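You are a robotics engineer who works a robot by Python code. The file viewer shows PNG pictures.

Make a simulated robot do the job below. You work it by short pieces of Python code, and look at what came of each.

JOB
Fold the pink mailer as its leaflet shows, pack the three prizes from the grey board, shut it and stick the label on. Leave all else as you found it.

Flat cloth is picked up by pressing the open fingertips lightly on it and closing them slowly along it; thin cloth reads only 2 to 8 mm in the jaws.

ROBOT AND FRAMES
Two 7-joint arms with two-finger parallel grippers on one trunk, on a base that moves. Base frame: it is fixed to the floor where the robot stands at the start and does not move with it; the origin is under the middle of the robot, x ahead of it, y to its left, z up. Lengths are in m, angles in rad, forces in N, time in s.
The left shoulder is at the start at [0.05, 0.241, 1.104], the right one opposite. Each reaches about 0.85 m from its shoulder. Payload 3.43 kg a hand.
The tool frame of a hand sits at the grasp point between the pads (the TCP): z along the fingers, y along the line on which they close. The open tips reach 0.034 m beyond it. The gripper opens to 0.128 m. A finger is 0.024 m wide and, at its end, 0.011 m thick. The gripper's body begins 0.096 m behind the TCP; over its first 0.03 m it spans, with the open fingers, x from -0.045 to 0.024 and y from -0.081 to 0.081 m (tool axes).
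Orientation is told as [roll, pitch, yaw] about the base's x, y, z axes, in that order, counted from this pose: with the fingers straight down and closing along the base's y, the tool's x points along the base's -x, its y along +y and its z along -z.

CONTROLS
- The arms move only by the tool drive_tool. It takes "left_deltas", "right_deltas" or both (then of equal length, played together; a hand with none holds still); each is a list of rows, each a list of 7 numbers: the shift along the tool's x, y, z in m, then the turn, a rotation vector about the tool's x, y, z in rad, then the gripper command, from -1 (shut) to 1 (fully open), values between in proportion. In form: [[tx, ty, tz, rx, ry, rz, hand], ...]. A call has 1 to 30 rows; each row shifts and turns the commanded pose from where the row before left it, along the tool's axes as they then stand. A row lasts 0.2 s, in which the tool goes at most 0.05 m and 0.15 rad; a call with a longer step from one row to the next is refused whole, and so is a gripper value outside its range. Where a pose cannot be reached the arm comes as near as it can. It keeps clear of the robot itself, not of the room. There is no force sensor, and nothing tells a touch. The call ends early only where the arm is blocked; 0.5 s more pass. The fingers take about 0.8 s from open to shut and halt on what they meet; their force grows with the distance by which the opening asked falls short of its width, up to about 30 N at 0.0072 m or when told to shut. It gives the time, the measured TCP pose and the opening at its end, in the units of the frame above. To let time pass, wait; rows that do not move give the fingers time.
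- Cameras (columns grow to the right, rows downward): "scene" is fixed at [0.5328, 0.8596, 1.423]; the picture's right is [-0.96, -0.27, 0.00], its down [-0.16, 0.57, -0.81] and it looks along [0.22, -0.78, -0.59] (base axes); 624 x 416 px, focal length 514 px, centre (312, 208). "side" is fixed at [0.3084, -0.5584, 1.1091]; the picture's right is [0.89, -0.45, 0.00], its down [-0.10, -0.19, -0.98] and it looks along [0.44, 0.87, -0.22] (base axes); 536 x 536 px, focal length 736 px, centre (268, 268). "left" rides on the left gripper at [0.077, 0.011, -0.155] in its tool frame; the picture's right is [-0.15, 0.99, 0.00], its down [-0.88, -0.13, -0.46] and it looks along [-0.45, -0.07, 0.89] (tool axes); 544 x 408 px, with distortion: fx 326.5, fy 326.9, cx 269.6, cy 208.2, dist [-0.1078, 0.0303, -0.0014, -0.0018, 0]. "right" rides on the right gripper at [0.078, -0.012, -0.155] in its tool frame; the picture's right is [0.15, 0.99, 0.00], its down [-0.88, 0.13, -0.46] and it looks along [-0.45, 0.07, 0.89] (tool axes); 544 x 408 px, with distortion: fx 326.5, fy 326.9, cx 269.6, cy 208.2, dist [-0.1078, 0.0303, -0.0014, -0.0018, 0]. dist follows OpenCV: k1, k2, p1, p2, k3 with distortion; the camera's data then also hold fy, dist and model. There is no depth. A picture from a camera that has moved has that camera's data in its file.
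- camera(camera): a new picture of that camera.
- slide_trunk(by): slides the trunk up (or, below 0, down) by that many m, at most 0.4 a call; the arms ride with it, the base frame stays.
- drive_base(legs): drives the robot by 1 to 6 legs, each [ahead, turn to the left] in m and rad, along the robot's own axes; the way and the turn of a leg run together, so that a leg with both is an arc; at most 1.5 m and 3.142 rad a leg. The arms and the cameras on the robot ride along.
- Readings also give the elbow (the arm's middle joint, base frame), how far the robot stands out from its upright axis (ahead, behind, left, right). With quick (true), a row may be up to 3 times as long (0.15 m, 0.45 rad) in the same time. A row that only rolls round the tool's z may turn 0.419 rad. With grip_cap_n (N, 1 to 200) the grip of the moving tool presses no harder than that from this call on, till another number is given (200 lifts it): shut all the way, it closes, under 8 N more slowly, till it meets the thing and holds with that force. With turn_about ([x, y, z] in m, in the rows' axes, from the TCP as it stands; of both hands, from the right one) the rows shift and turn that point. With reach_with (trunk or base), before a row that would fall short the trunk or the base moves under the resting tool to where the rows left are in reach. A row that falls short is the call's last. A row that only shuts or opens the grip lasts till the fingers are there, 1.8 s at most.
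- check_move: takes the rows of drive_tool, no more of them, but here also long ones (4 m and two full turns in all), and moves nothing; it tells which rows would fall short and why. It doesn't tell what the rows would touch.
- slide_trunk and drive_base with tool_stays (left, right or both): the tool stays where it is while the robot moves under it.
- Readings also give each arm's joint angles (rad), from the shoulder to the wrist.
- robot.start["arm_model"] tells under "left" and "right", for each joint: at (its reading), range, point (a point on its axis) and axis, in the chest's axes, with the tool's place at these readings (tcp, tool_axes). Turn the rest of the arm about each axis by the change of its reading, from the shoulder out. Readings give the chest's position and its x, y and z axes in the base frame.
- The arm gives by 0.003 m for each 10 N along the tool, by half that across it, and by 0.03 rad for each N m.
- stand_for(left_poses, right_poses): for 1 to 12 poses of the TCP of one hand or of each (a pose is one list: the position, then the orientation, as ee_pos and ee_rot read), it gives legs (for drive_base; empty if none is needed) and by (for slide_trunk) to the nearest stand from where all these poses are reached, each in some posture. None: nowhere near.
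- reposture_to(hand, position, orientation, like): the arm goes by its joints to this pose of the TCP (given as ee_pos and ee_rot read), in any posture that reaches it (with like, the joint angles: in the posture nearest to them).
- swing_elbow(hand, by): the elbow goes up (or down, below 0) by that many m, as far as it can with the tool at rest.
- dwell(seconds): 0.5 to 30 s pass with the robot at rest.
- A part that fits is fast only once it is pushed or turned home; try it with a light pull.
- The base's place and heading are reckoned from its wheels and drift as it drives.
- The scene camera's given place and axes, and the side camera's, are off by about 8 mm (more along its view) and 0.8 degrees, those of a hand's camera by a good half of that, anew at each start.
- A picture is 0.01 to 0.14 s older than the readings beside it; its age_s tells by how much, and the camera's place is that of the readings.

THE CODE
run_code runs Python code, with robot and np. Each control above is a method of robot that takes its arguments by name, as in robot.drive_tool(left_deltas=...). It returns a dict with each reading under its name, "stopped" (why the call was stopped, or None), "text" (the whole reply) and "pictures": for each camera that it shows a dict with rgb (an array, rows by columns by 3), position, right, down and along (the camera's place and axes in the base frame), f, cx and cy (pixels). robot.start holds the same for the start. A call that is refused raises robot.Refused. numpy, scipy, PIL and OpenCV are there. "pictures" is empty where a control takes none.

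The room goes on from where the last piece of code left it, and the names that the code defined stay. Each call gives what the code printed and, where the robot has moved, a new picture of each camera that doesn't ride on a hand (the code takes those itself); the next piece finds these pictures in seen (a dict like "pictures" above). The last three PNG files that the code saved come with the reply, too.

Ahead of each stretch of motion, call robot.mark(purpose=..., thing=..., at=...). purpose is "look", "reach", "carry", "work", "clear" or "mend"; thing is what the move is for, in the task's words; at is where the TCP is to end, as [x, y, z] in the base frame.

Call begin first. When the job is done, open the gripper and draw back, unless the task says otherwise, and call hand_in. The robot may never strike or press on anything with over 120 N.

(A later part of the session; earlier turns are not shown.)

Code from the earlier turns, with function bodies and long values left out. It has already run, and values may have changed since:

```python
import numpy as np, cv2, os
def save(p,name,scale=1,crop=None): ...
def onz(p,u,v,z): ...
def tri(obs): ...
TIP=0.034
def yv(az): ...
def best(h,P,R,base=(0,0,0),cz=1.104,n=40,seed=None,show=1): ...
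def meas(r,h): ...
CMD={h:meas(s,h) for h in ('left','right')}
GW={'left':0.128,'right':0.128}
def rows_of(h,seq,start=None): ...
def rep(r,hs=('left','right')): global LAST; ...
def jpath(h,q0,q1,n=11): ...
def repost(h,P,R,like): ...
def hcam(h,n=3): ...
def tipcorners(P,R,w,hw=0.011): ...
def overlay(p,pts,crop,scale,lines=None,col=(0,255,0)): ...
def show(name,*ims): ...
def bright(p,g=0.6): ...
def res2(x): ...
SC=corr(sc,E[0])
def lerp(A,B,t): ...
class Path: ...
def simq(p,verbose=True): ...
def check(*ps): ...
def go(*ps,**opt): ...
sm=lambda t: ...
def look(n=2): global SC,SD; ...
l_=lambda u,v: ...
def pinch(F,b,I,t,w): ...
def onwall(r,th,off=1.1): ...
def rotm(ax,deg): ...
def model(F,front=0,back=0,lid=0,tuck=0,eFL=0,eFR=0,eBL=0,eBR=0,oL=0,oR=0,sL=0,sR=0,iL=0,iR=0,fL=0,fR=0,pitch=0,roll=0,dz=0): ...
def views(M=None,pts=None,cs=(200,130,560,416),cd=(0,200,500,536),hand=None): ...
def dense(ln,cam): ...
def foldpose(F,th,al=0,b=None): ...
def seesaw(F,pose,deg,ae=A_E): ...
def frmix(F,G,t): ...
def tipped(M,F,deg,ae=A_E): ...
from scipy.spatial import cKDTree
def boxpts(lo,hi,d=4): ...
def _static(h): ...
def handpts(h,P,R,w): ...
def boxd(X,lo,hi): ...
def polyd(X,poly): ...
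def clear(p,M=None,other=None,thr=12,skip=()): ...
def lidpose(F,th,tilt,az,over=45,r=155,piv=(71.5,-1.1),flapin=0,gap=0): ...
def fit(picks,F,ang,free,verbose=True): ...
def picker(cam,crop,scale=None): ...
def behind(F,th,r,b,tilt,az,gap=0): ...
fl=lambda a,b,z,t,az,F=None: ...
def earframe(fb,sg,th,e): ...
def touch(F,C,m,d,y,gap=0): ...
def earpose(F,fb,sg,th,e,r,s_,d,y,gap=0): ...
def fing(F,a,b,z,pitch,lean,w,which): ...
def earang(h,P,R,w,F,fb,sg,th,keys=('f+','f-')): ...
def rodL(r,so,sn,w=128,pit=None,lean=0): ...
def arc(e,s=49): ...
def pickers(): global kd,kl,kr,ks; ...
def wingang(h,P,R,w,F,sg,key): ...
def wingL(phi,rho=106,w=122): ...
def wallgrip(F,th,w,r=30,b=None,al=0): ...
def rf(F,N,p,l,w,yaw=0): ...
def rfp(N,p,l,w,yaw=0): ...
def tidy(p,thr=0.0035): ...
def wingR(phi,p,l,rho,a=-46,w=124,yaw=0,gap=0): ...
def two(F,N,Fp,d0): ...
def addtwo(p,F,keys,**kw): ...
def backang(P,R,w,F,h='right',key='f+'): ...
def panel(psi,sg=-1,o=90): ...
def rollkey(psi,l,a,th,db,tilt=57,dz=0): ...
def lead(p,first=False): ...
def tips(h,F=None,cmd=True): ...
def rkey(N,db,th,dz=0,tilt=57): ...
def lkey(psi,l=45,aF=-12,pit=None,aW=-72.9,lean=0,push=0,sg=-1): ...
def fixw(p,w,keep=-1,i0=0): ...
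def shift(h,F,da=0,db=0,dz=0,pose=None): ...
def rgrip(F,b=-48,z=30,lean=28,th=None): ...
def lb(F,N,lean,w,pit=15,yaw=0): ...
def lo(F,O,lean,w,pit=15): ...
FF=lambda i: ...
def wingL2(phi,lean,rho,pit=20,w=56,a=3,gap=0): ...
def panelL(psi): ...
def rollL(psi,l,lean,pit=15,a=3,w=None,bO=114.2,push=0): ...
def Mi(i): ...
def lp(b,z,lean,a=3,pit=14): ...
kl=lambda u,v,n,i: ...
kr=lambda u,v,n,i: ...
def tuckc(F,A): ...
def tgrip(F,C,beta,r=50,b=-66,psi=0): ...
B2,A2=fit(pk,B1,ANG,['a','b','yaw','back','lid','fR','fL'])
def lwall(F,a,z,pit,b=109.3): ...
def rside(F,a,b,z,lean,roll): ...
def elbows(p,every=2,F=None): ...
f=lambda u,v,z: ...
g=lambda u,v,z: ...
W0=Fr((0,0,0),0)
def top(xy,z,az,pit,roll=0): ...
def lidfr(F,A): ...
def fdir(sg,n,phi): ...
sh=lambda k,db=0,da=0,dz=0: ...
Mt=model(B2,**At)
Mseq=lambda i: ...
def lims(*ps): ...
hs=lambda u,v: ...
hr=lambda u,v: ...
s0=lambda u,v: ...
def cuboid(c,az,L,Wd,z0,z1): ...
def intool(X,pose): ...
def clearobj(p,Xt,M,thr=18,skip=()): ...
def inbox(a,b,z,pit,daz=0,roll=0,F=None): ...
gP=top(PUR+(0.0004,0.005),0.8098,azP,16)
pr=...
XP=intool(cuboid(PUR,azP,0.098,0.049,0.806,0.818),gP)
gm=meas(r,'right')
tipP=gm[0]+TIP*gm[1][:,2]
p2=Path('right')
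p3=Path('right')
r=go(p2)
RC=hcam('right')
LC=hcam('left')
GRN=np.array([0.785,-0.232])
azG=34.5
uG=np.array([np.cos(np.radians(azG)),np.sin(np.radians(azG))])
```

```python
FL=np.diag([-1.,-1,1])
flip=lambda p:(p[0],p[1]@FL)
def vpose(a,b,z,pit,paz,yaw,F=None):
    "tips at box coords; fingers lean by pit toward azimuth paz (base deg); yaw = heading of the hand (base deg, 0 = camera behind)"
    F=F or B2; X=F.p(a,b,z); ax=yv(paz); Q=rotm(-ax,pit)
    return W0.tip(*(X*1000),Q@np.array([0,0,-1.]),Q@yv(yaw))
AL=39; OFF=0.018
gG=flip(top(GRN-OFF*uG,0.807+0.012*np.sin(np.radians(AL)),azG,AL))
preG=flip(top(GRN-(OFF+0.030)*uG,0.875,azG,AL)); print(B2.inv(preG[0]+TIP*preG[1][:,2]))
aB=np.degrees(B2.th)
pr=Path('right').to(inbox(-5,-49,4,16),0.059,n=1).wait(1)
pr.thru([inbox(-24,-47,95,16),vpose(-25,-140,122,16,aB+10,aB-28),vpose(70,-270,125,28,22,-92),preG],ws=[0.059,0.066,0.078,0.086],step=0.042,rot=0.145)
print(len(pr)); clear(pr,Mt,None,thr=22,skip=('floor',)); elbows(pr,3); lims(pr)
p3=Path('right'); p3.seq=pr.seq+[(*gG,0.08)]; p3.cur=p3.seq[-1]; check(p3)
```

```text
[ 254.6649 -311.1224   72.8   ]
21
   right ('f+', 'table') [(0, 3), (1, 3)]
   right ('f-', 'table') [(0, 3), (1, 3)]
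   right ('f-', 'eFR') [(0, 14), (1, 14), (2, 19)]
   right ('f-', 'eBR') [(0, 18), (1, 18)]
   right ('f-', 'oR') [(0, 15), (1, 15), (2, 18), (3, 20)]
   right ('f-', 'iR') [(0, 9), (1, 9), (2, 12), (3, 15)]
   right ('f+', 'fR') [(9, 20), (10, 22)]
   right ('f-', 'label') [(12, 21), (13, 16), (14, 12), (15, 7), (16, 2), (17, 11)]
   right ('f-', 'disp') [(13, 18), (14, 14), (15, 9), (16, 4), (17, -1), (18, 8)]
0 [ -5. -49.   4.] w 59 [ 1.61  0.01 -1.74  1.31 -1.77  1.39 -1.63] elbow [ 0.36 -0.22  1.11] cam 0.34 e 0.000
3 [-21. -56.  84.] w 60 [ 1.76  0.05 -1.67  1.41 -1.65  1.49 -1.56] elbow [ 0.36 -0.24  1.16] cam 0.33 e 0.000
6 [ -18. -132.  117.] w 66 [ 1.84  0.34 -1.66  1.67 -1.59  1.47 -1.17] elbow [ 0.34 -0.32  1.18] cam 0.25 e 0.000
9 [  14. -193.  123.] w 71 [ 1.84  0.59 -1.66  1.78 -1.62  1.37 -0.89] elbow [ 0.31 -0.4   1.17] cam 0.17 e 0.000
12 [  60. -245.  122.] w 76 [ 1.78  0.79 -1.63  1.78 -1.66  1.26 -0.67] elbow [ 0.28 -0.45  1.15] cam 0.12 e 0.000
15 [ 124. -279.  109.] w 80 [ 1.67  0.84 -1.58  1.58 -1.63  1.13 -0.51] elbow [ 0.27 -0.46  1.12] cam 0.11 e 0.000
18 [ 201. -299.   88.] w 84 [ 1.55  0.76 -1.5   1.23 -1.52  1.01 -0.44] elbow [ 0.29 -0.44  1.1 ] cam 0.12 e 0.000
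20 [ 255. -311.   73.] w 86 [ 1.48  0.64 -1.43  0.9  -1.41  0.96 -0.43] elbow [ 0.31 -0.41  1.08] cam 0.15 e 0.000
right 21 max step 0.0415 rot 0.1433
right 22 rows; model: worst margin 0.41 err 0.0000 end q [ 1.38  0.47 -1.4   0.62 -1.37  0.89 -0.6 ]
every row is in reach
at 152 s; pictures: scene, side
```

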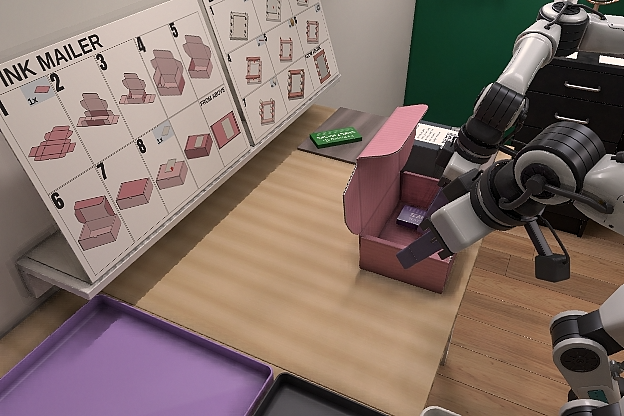

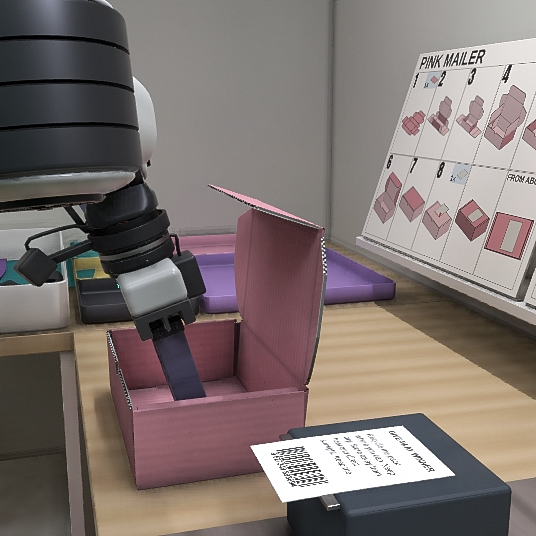

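```python
preG=flip(top(GRN-(OFF+0.020)*uG,0.885,azG,AL))
pr=Path('right').to(inbox(-5,-48,4,16),0.059,n=1).wait(1)
pr.thru([inbox(-26,-45,98,16),vpose(-32,-145,128,16,aB+10,aB-28),vpose(55,-270,146,26,22,-88),vpose(205,-305,140,36,32,-131),preG],ws=[0.059,0.066,0.076,0.084,0.086],step=0.044,rot=0.145)
print(len(pr)); elbows(pr,4); lims(pr)
p3=Path('right'); p3.seq=pr.seq+[(*gG,0.08)]; p3.cur=p3.seq[-1]; clear(p3,Mt,None,thr=25,skip=('floor','table')); check(p3)
```

```text
21
0 [ -5. -48.   4.] w 59 [ 1.61  0.01 -1.74  1.31 -1.77  1.39 -1.63] elbow [ 0.36 -0.22  1.11] cam 0.34 e 0.000
4 [-28. -83. 109.] w 62 [ 1.82  0.15 -1.65  1.53 -1.6   1.51 -1.41] elbow [ 0.35 -0.27  1.18] cam 0.30 e 0.000
8 [  -6. -180.  133.] w 69 [ 1.87  0.53 -1.66  1.79 -1.57  1.43 -0.97] elbow [ 0.32 -0.38  1.18] cam 0.19 e 0.000
12 [  54. -253.  143.] w 75 [ 1.82  0.8  -1.62  1.78 -1.61  1.3  -0.68] elbow [ 0.27 -0.45  1.16] cam 0.12 e 0.000
16 [ 148. -292.  142.] w 81 [ 1.71  0.83 -1.55  1.47 -1.55  1.15 -0.49] elbow [ 0.27 -0.46  1.13] cam 0.11 e 0.000
20 [ 262. -304.   83.] w 86 [ 1.5   0.6  -1.44  0.84 -1.39  0.97 -0.45] elbow [ 0.32 -0.4   1.09] cam 0.16 e 0.000
right 21 max step 0.0435 rot 0.1433
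   right ('f-', 'eFR') [(0, 15), (1, 15), (2, 22), (3, 25)]
   right ('f-', 'eBR') [(0, 19), (1, 19)]
   right ('f-', 'oR') [(0, 16), (1, 16), (2, 20), (3, 22)]
   right ('f-', 'iR') [(0, 10), (1, 10), (2, 15), (3, 18)]
   right ('body', 'disp') [(21, 21)]
   right ('f+', 'board') [(21, 0)]
   right ('f-', 'board') [(21, 0)]
right 22 rows; model: worst margin 0.41 err 0.0000 end q [ 1.39  0.47 -1.42  0.62 -1.36  0.88 -0.6 ]
every row is in reach
at 152 s; pictures: scene, side
```

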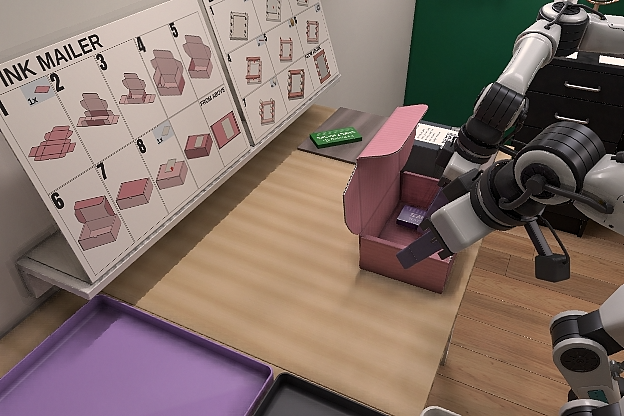

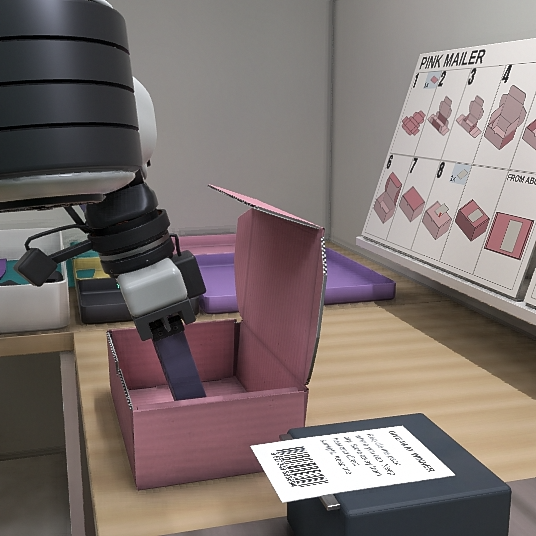

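```python
pr=Path('right').to(inbox(-5,-48.5,3.8,16),n=1).wait(1,0.059)
pr.thru([inbox(-26,-45,98,16),vpose(-32,-145,128,16,aB+10,aB-28),vpose(55,-270,146,26,22,-88),vpose(205,-305,140,36,32,-131),preG],ws=[0.059,0.066,0.076,0.084,0.086],step=0.044,rot=0.145)
tidy(pr); lims(pr); print([round(s[2]*1000) for s in pr.seq])
robot.mark(purpose='reach',thing='green prize',at=[float(x) for x in gG[0]])
r=go(pr)
look(); RC=hcam('right'); LC=hcam('left')
views(Mt,cs=(290,30,540,310),cd=(0,100,536,536),hand=[LC,RC])
```

```text
right 21 max step 0.0435 rot 0.1433
[0, 59, 59, 59, 59, 64, 64, 67, 67, 67, 72, 72, 72, 77, 77, 77, 81, 81, 86, 86, 86]
left t 156.8 err mm [-0.8  2.1 -0.9] rot [ 0.007 -0.003  0.001] open 0.0339 q [ 1.89  1.25 -1.73  1.76  1.83 -1.1  -0.16]
right t 156.8 err mm [-0.1 -2.3  5.2] rot [ 0.007 -0.014  0.003] open 0.0857 q [ 1.47  0.61 -1.34  0.85 -1.48  1.   -0.45]
chest [-0.0005, 0.0, 1.1012]
at 157 s; pictures: scene, side, a.png, b.png, c.png
```

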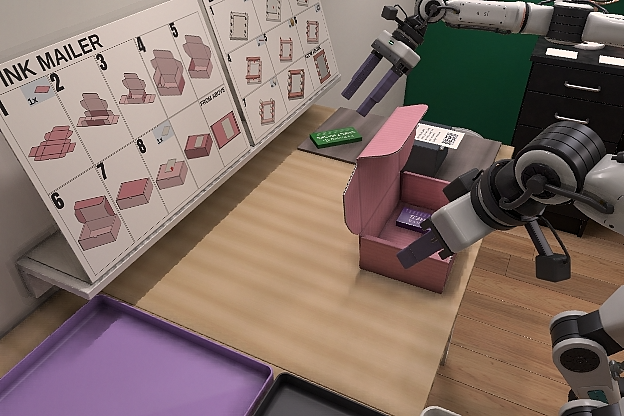

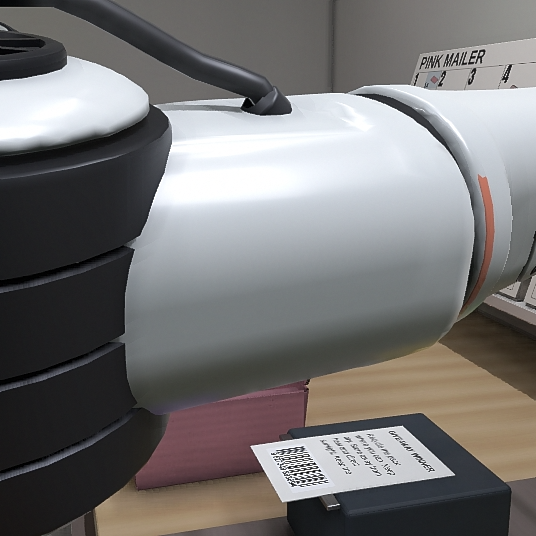

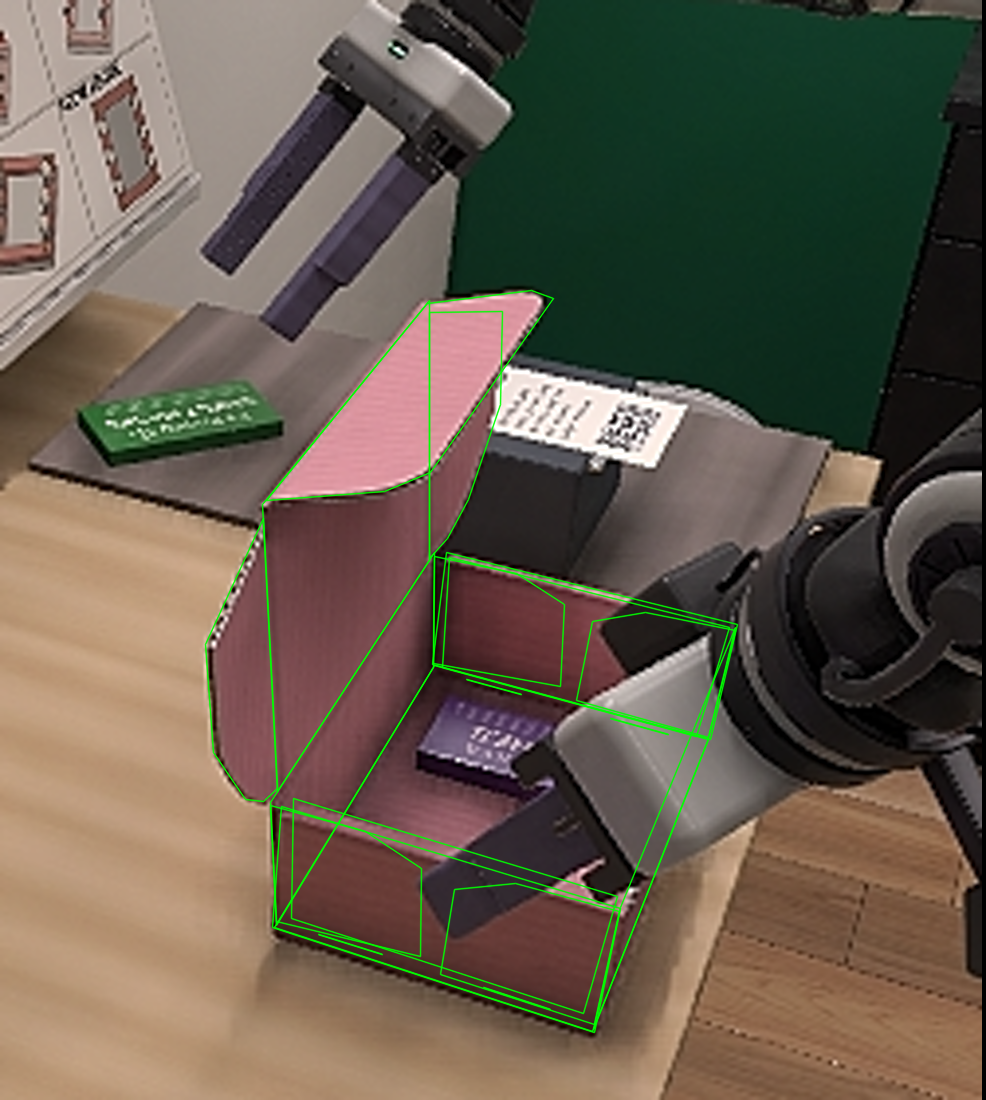

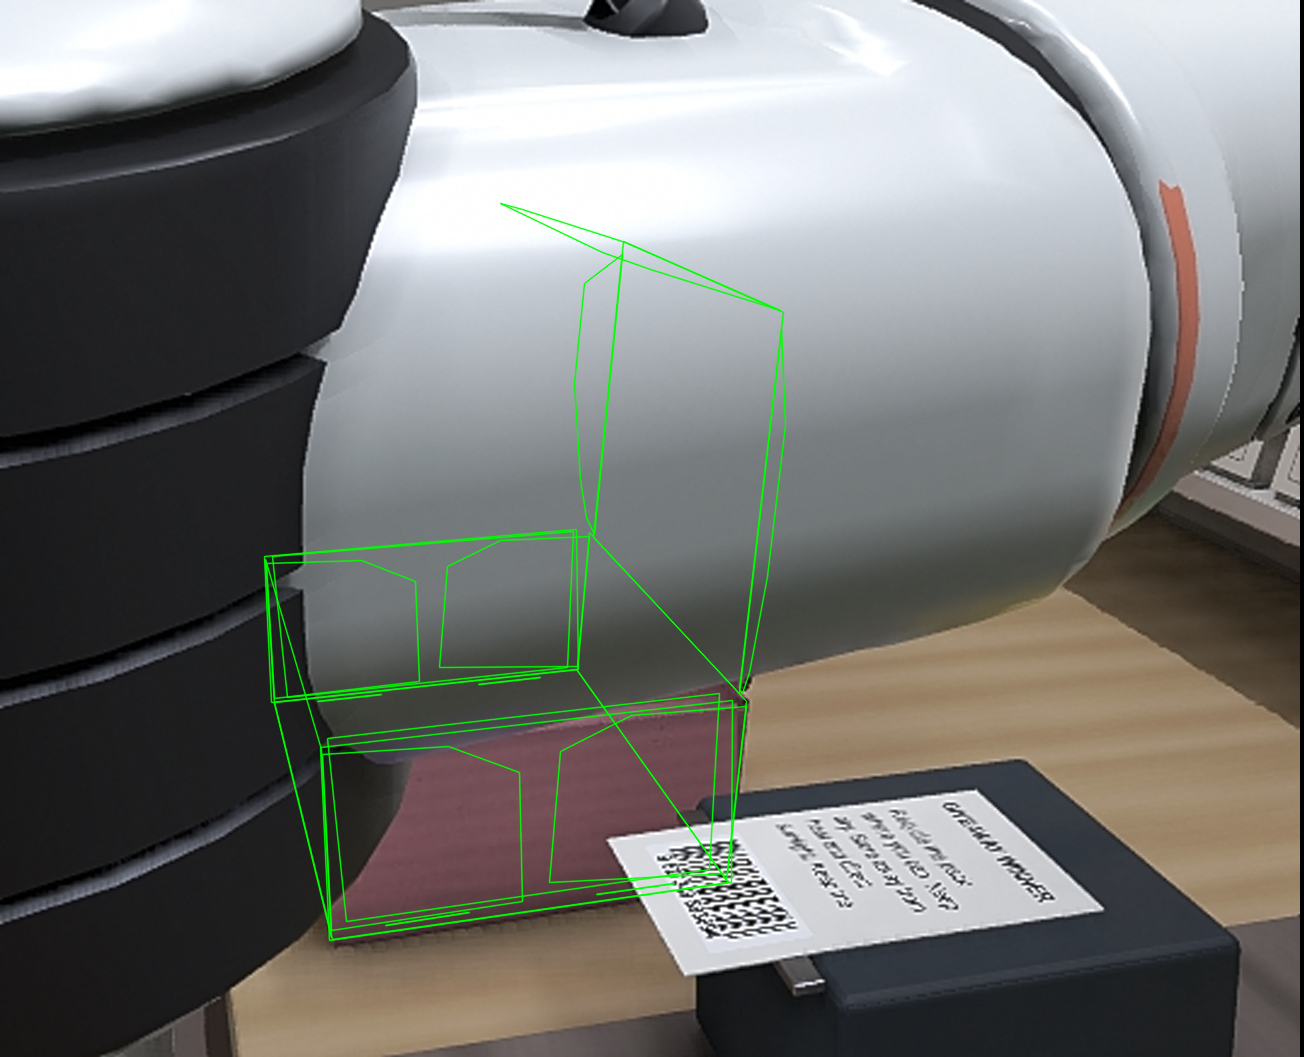

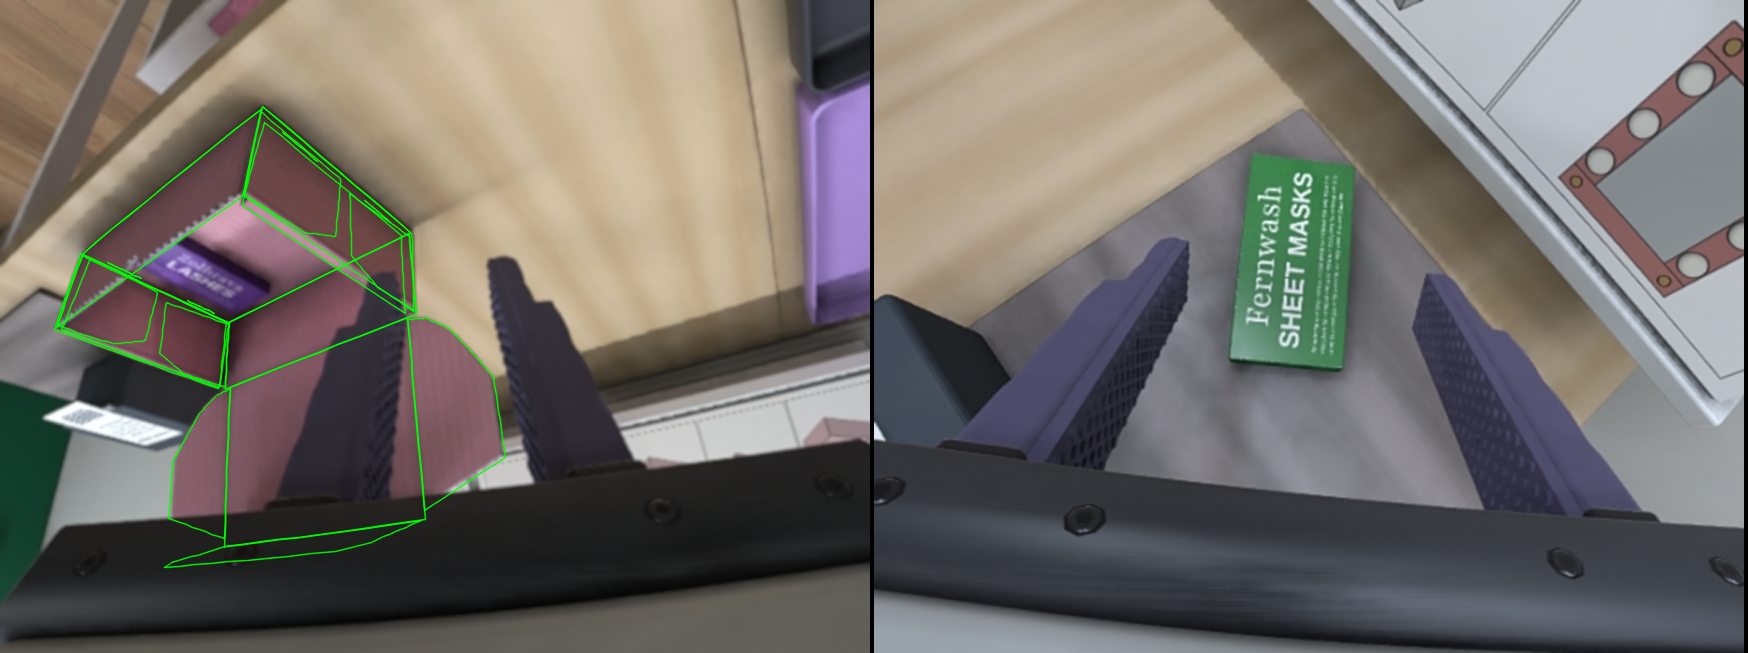

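```python
RCG=RC
kq=lambda u,v:(RCG,(u-874)/1.6,v/1.6)
cs_=[((238,320),(1355,167)),((502,280),(1342,368)),((552,345),(1230,357)),((290,388),(1253,154))]
Xs=[]
for a_,b_ in cs_:
    X,e=tri([s0(*a_),kq(*b_)]); Xs.append(X); print(np.round(X,4),np.round(e,4))
zt=np.mean([X[2] for X in Xs]); Xg=np.array([onz(*kq(*b_),zt) for a_,b_ in cs_]); print(zt,np.round(Xg,4))
GRN=Xg.mean(0)[:2]; d_=(Xg[0]+Xg[3]-Xg[1]-Xg[2])[:2]/2; azG=np.degrees(np.arctan2(d_[1],d_[0])); print(GRN,azG,np.linalg.norm(d_),np.linalg.norm(Xg[0]-Xg[3]))
save(RC,'a.png',5,(200,60,340,260))
print(np.round(onz(*kq(1303,109),0.806),4),np.round(tri([s0(165,406),kq(1303,109)])[0],4))
```

```text
[ 0.8498 -0.2211  0.8177] [0.0005 0.0005]
[ 0.7566 -0.2877  0.8171] [0.0013 0.0013]
[ 0.7248 -0.2419  0.8152] [0.0003 0.0003]
[ 0.8156 -0.1751  0.8171] [0.0004 0.0004]
0.8167818874323627 [[ 0.8496 -0.2209  0.8168]
 [ 0.758  -0.2876  0.8168]
 [ 0.7249 -0.2421  0.8168]
 [ 0.8162 -0.1749  0.8168]]
[ 0.7872 -0.2314] 36.224802405827674 0.11334966018679923 0.05693140383178807
[ 0.8642 -0.1712  0.806 ] [ 0.8655 -0.1702  0.8035]
at 157 s; pictures: a.png
```

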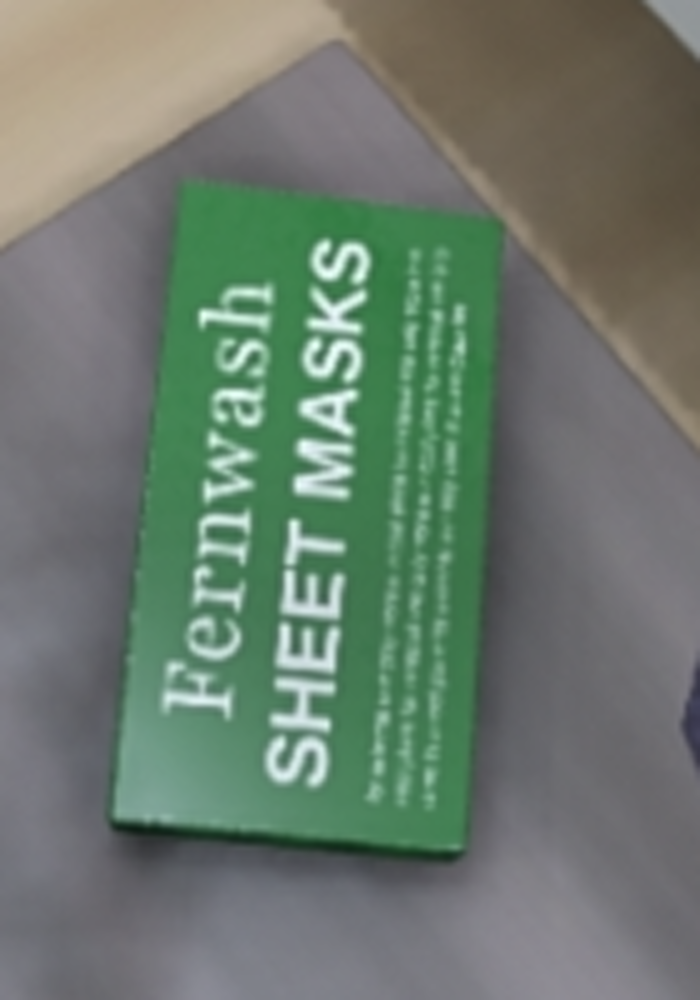

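```python
uG=np.array([np.cos(np.radians(azG)),np.sin(np.radians(azG))]); OFF=0.016
zg=0.8065+0.012*np.sin(np.radians(AL))
gG=flip(top(GRN-OFF*uG+(0,0.0015),zg-0.003,azG,AL))
pr=Path('right').to(flip(top(GRN-(OFF+0.009)*uG+(0,0.0015),0.850,azG,AL)),0.082,n=1).to(flip(top(GRN-(OFF+0.002)*uG+(0,0.0015),0.824,azG,AL)),0.078,n=1).to(gG,0.074,n=1)
clear(pr,Mt,None,thr=22,skip=('board','table')); lims(pr)
robot.mark(purpose='reach',thing='green prize',at=[float(x) for x in gG[0]])
r=go(pr)
gm=meas(r,'right'); tp=gm[0]+TIP*gm[1][:,2]; print('tips',np.round(tp,4),'want z',zg,'off along/across',np.round([(tp[:2]-GRN)@uG,(tp[:2]-GRN)@[-uG[1],uG[0]]],4))
RC=hcam('right'); save(RC,'a.png',2)
```

```text
right ('body', 'disp') [(2, 19)]
right 3 max step 0.0385 rot 0.0301
left t 157.8 err mm [-0.6  2.  -1. ] rot [ 0.007 -0.003  0.001] open 0.0339 q [ 1.89  1.25 -1.73  1.76  1.83 -1.1  -0.16]
right t 157.8 err mm [1.2 0.9 5.3] rot [ 0.006 -0.018 -0.002] open 0.074 q [ 1.36  0.43 -1.29  0.55 -1.42  0.92 -0.69]
chest [-0.0004, 0.0, 1.1013]
tips [ 0.776  -0.2383  0.8168] want z 0.8140518446925981 off along/across [-0.0132  0.001 ]
at 158 s; pictures: scene, side, a.png
```

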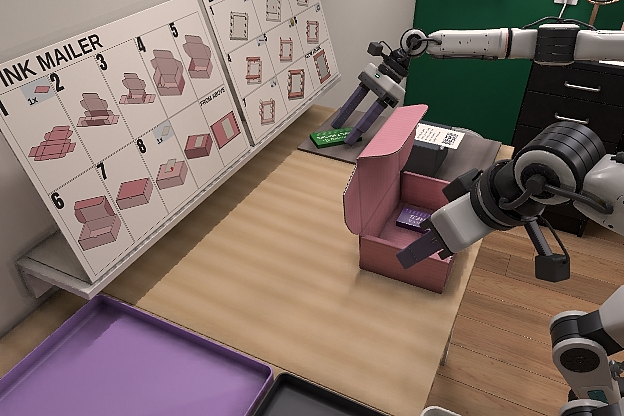

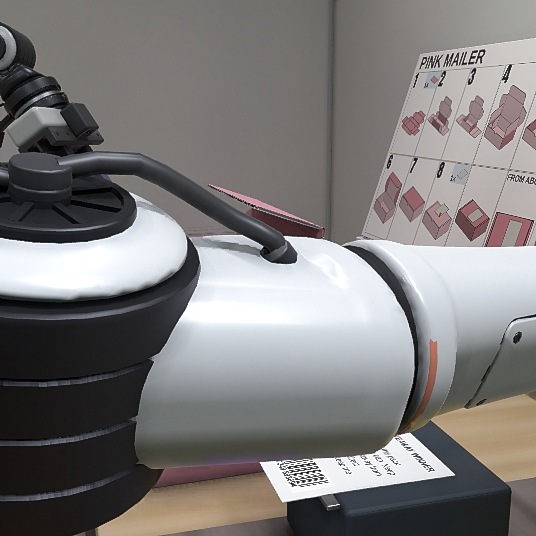

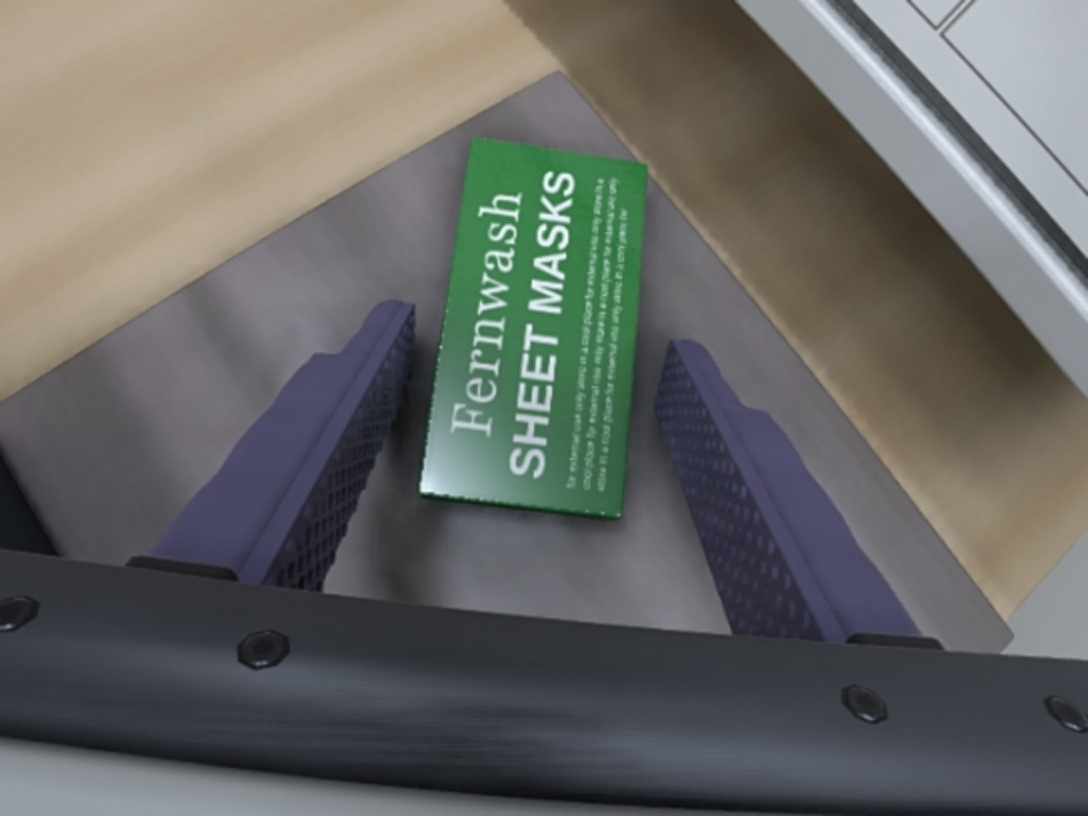

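```python
pr=Path('right').to((gG[0]+[0,-0.0007,-0.0028],gG[1]),0.068,n=1).wait(1,0.0)
r=go(pr,grip_cap_n=14)
gm=meas(r,'right'); tp=gm[0]+TIP*gm[1][:,2]; print('tips',np.round(tp,4))
XG=intool(cuboid(GRN,azG,0.113,0.057,0.806,0.817),gm)
fb=lambda a,b,z,pit,daz=0:flip(inbox(a,b,z,pit,daz))
p2=Path('right')
tb=B2.inv(tp); print(tb)
p2.thru([fb(268,-296,125,39,45),fb(120,-285,140,38,38),fb(-45,-235,140,36,22),fb(-52,-70,128,35,4),fb(-22,40,112,35),fb(-11,40,32,32)],step=0.046,rot=0.14).to(fb(-10,40,17,31),n=1).to(fb(-10,40,8,30),n=1)
p3=Path('right'); p3.seq=[(P,R,0.057) for P,R,w in p2.seq]; p3.cur=p3.seq[-1]
print(len(p2)); clear(p3,Mt,None,thr=25,skip=('board','table','floor')); clearobj(p3,XG,Mt,thr=22,skip=('board','table')); lims(p2); elbows(p2,3); check(p2)
Hl=cKDTree(np.vstack(list(handpts('left',*CMD['left'],GW['left']).values()))); print([int(1000*Hl.query(np.vstack(list(handpts('right',*s).values())))[0].min()) for s in p3.seq])
```

```text
left t 159.4 err mm [-0.9  2.4 -1.1] rot [ 0.007 -0.003  0.001] open 0.0339 q [ 1.89  1.25 -1.73  1.76  1.83 -1.1  -0.16]
right t 159.4 err mm [1.5 1.  7.9] rot [ 0.002 -0.02   0.001] open 0.0573 q [ 1.36  0.42 -1.29  0.54 -1.42  0.92 -0.69]
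chest [-0.0006, 0.0003, 1.1012]
tips [ 0.7763 -0.239   0.8166]
[ 281.5961 -285.9538   14.3538]
19
   right ('f+', 'front') [(16, 20), (17, 14), (18, 11)]
   right ('f-', 'front') [(16, 20), (17, 14), (18, 11)]
   right ('f-', 'eFL') [(16, 24), (17, 24), (18, 24)]
   right ('f-', 'iL') [(16, 20), (17, 20), (18, 20)]
   load front [(15, 10), (16, 15), (17, 16), (18, 16)]
   load floor [(16, 12), (17, -1), (18, -1)]
   load back [(16, 14), (17, 12), (18, 12)]
right 19 max step 0.0448 rot 0.0926
0 [ 275. -291.   51.] w 0 [ 1.43  0.47 -1.32  0.63 -1.44  0.99 -0.59] elbow [ 0.33 -0.37  1.07] cam 0.20 e 0.000
3 [ 191. -290.  133.] w 0 [ 1.56  0.81 -1.41  1.35 -1.6   1.05 -0.01] elbow [ 0.28 -0.45  1.1 ] cam 0.11 e 0.000
6 [  61. -267.  140.] w 0 [ 1.63  0.98 -1.46  1.99 -1.86  1.18  0.68] elbow [ 0.24 -0.49  1.12] cam 0.10 e 0.000
9 [ -40. -195.  137.] w 0 [ 1.73  0.67 -1.52  2.24 -2.    1.52  1.44] elbow [ 0.3  -0.42  1.14] cam 0.15 e 0.000
12 [-47. -67. 127.] w 0 [ 1.82  0.1  -1.65  1.81 -1.94  1.6   1.79] elbow [ 0.35 -0.25  1.18] cam 0.32 e 0.000
15 [-17.  40.  76.] w 0 [ 1.74 -0.29 -1.76  1.21 -1.92  1.47  1.71] elbow [ 0.34 -0.13  1.15] cam 0.43 e 0.000
18 [-10.  40.   8.] w 0 [ 1.6  -0.3  -1.82  1.11 -1.96  1.38  1.67] elbow [ 0.34 -0.13  1.11] cam 0.43 e 0.000
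right 19 rows; model: worst margin 0.10 err 0.0000 end q [ 1.6  -0.3  -1.82  1.11 -1.96  1.38  1.67]
every row is in reach
[505, 504, 494, 476, 457, 431, 404, 378, 344, 300, 252, 204, 156, 110, 67, 57, 59, 61, 61]
at 159 s; pictures: scene, side
```

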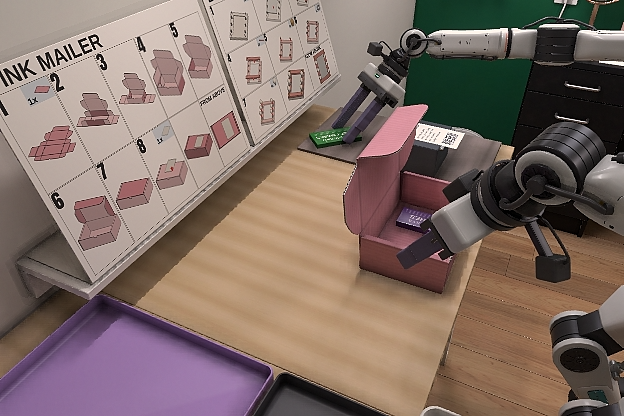

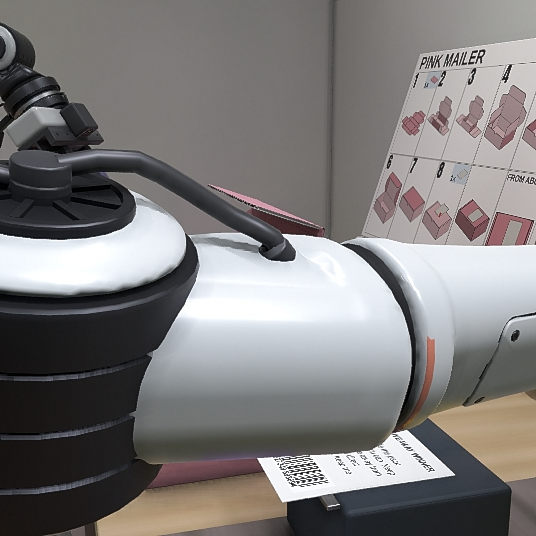

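```python
p2=Path('right')
p2.thru([fb(268,-292,122,39,43),fb(125,-268,140,36,29),fb(-48,-222,140,34,12),fb(-50,-70,128,34,2),fb(-13,39,114,34),fb(-11,39,32,32)],step=0.046,rot=0.14).to(fb(-10,39,17,31),n=1).to(fb(-10,39,7,30),n=1)
p3=Path('right'); p3.seq=[(P,R,0.057) for P,R,w in p2.seq]; p3.cur=p3.seq[-1]
print(len(p2)); clear(p3,Mt,None,thr=25,skip=('board','table','floor')); clearobj(p3,XG,Mt,thr=25,skip=('board','table')); lims(p2); elbows(p2,3)
t_=robot.check_move(right_deltas=rows_of('right',p2.seq))['text']; print(t_)
```

```text
19
   right ('f+', 'front') [(16, 20), (17, 14), (18, 10)]
   right ('f-', 'front') [(16, 20), (17, 14), (18, 10)]
   right ('f-', 'eFL') [(16, 25), (17, 25), (18, 25)]
   right ('f-', 'iL') [(16, 21), (17, 21), (18, 21)]
   load shelf [(1, 24)]
   load front [(15, 15), (16, 15), (17, 16), (18, 16)]
   load back [(15, 20), (16, 14), (17, 12), (18, 12)]
   load lid [(15, 20)]
   load floor [(16, 12), (17, -1), (18, -1)]
right 19 max step 0.0440 rot 0.0761
0 [ 275. -289.   50.] w 0 [ 1.42  0.48 -1.33  0.65 -1.45  0.97 -0.56] elbow [ 0.33 -0.37  1.06] cam 0.20 e 0.000
3 [ 194. -280.  131.] w 0 [ 1.59  0.76 -1.46  1.36 -1.68  1.05  0.17] elbow [ 0.29 -0.44  1.11] cam 0.12 e 0.000
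6 [  68. -253.  140.] w 0 [ 1.69  0.86 -1.52  1.95 -1.92  1.27  0.91] elbow [ 0.27 -0.46  1.13] cam 0.11 e 0.000
9 [ -40. -191.  137.] w 0 [ 1.8   0.58 -1.57  2.18 -1.94  1.57  1.59] elbow [ 0.31 -0.39  1.16] cam 0.17 e 0.000
12 [-44. -64. 127.] w 0 [ 1.86  0.07 -1.68  1.76 -1.88  1.57  1.82] elbow [ 0.35 -0.24  1.19] cam 0.33 e 0.000
15 [-12.  39.  76.] w 0 [ 1.75 -0.29 -1.78  1.19 -1.89  1.44  1.69] elbow [ 0.34 -0.13  1.15] cam 0.43 e 0.000
18 [-10.  39.   7.] w 0 [ 1.61 -0.3  -1.83  1.12 -1.95  1.37  1.68] elbow [ 0.34 -0.13  1.11] cam 0.43 e 0.000
every row is in reach
at 159 s; pictures: scene, side
```

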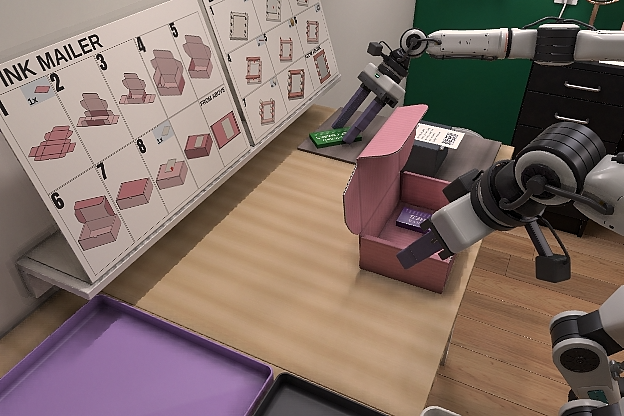

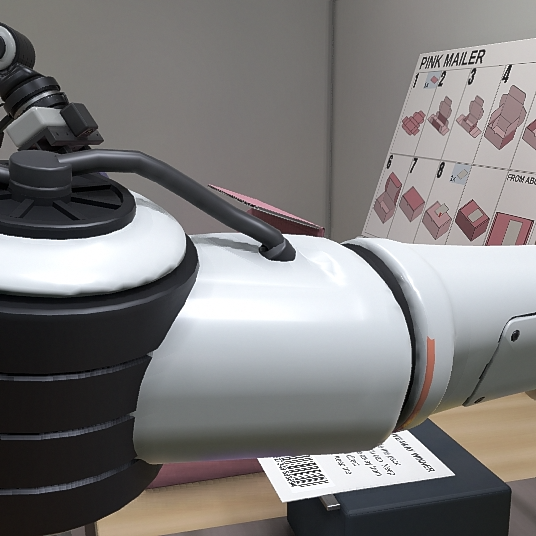

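```python
pa=Path('right'); pa.seq=p2.seq[:2]; pa.cur=pa.seq[-1]
robot.mark(purpose='carry',thing='green prize',at=[float(x) for x in p2.cur[0]])
r=go(pa)
RC=hcam('right'); look()
gm2=meas(r,'right'); Xc=gm2[0]+intool(Xg,gm)@gm2[1].T
show('a.png',overlay(RC,None,(0,0,544,408),2,[np.vstack([Xc,Xc[:1]])])); show('b.png',overlay(SC,None,(280,30,440,170),6,[np.vstack([Xc,Xc[:1]])]))
```

```text
left t 160.3 err mm [-0.5  2.2 -1.2] rot [ 0.007 -0.002  0.002] open 0.0339 q [ 1.89  1.25 -1.73  1.76  1.83 -1.1  -0.16]
right t 160.3 err mm [0.6 0.9 4.5] rot [ 0.003 -0.014 -0.004] open 0.0573 q [ 1.49  0.56 -1.35  0.83 -1.5   1.   -0.38]
chest [-0.0002, 0.0, 1.1012]
at 160 s; pictures: scene, side, a.png, b.png
```

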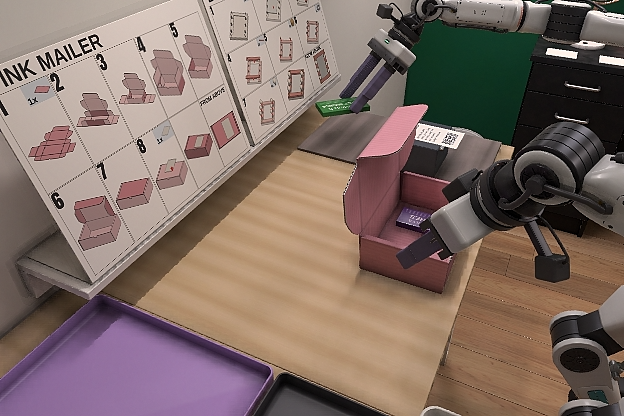

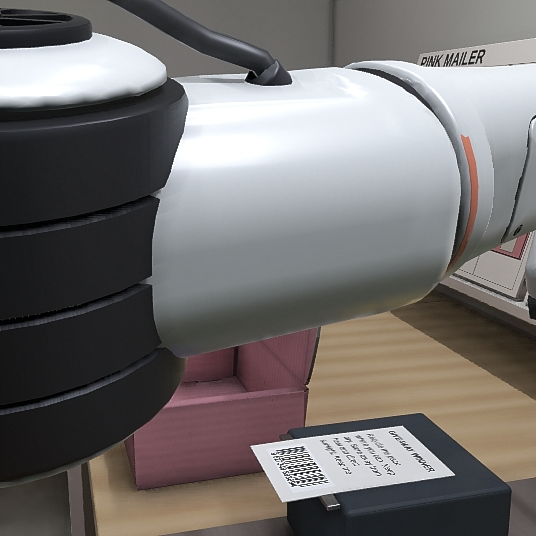

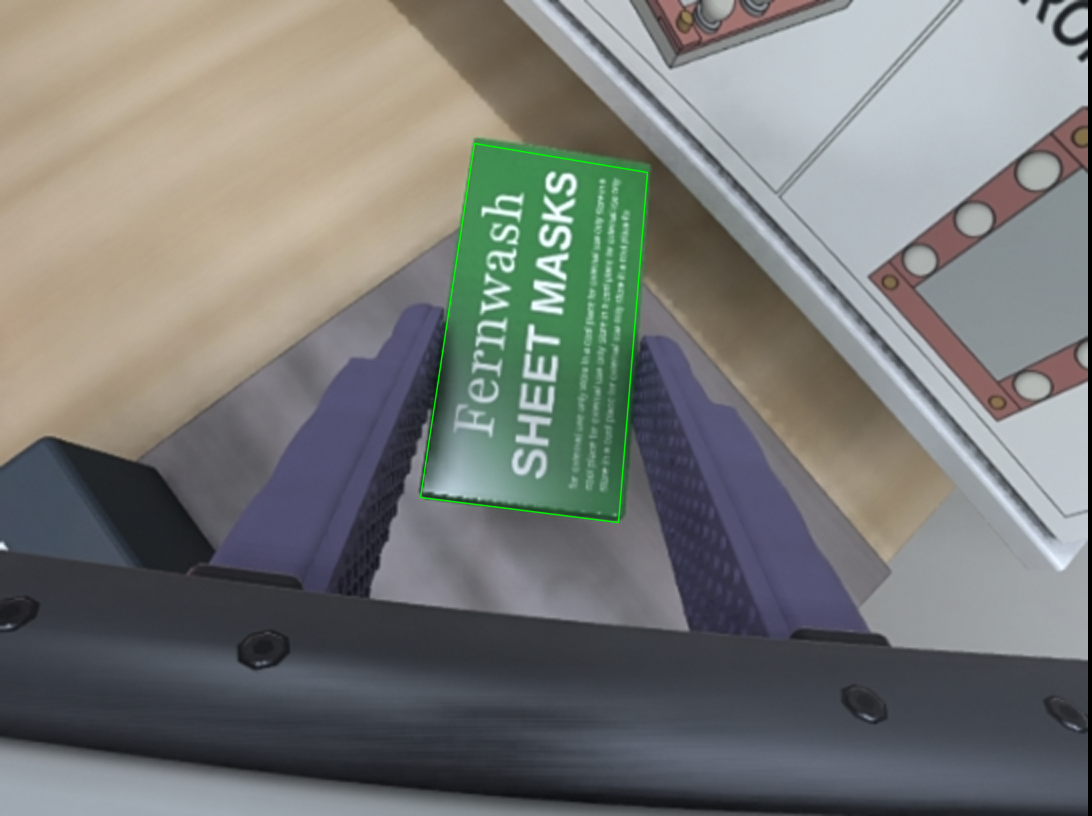

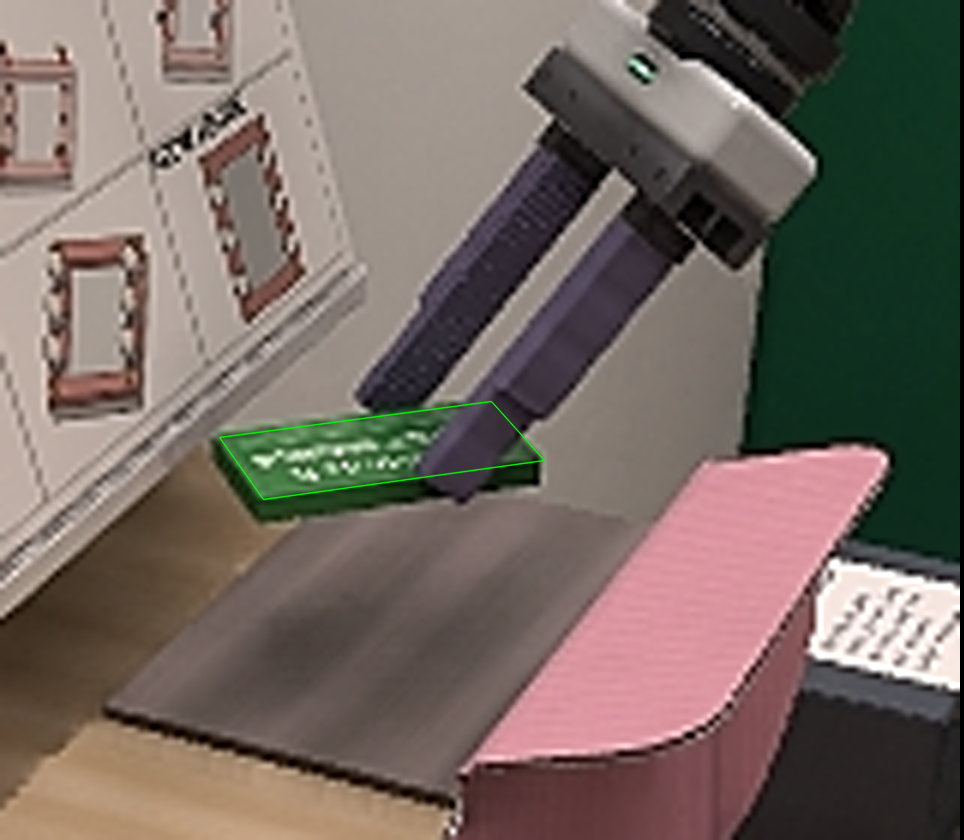

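```python
pb=Path('right'); pb.seq=p2.seq[2:]; pb.cur=pb.seq[-1]
r=go(pb)
print(tips('right',B2,False))
look(); RC=hcam('right'); LC=hcam('left')
views(Mt,cs=(290,30,540,310),cd=(0,100,536,536),hand=[LC,RC])
```

```text
left t 164.1 err mm [-0.8  2.2 -1.1] rot [ 0.008 -0.004  0.002] open 0.0339 q [ 1.89  1.25 -1.74  1.76  1.83 -1.1  -0.16]
right t 164.1 err mm [-0.1  1.5  3.3] rot [-0.004 -0.026 -0.003] open 0.0572 q [ 1.51 -0.29 -1.71  1.12 -2.12  1.46  1.66]
chest [-0.0005, -0.0007, 1.104]
(array([-9.5, 45.4, 10.7]), array([-9.6, 35.4, 10.7]))
at 164 s; pictures: scene, side, a.png, b.png, c.png
```

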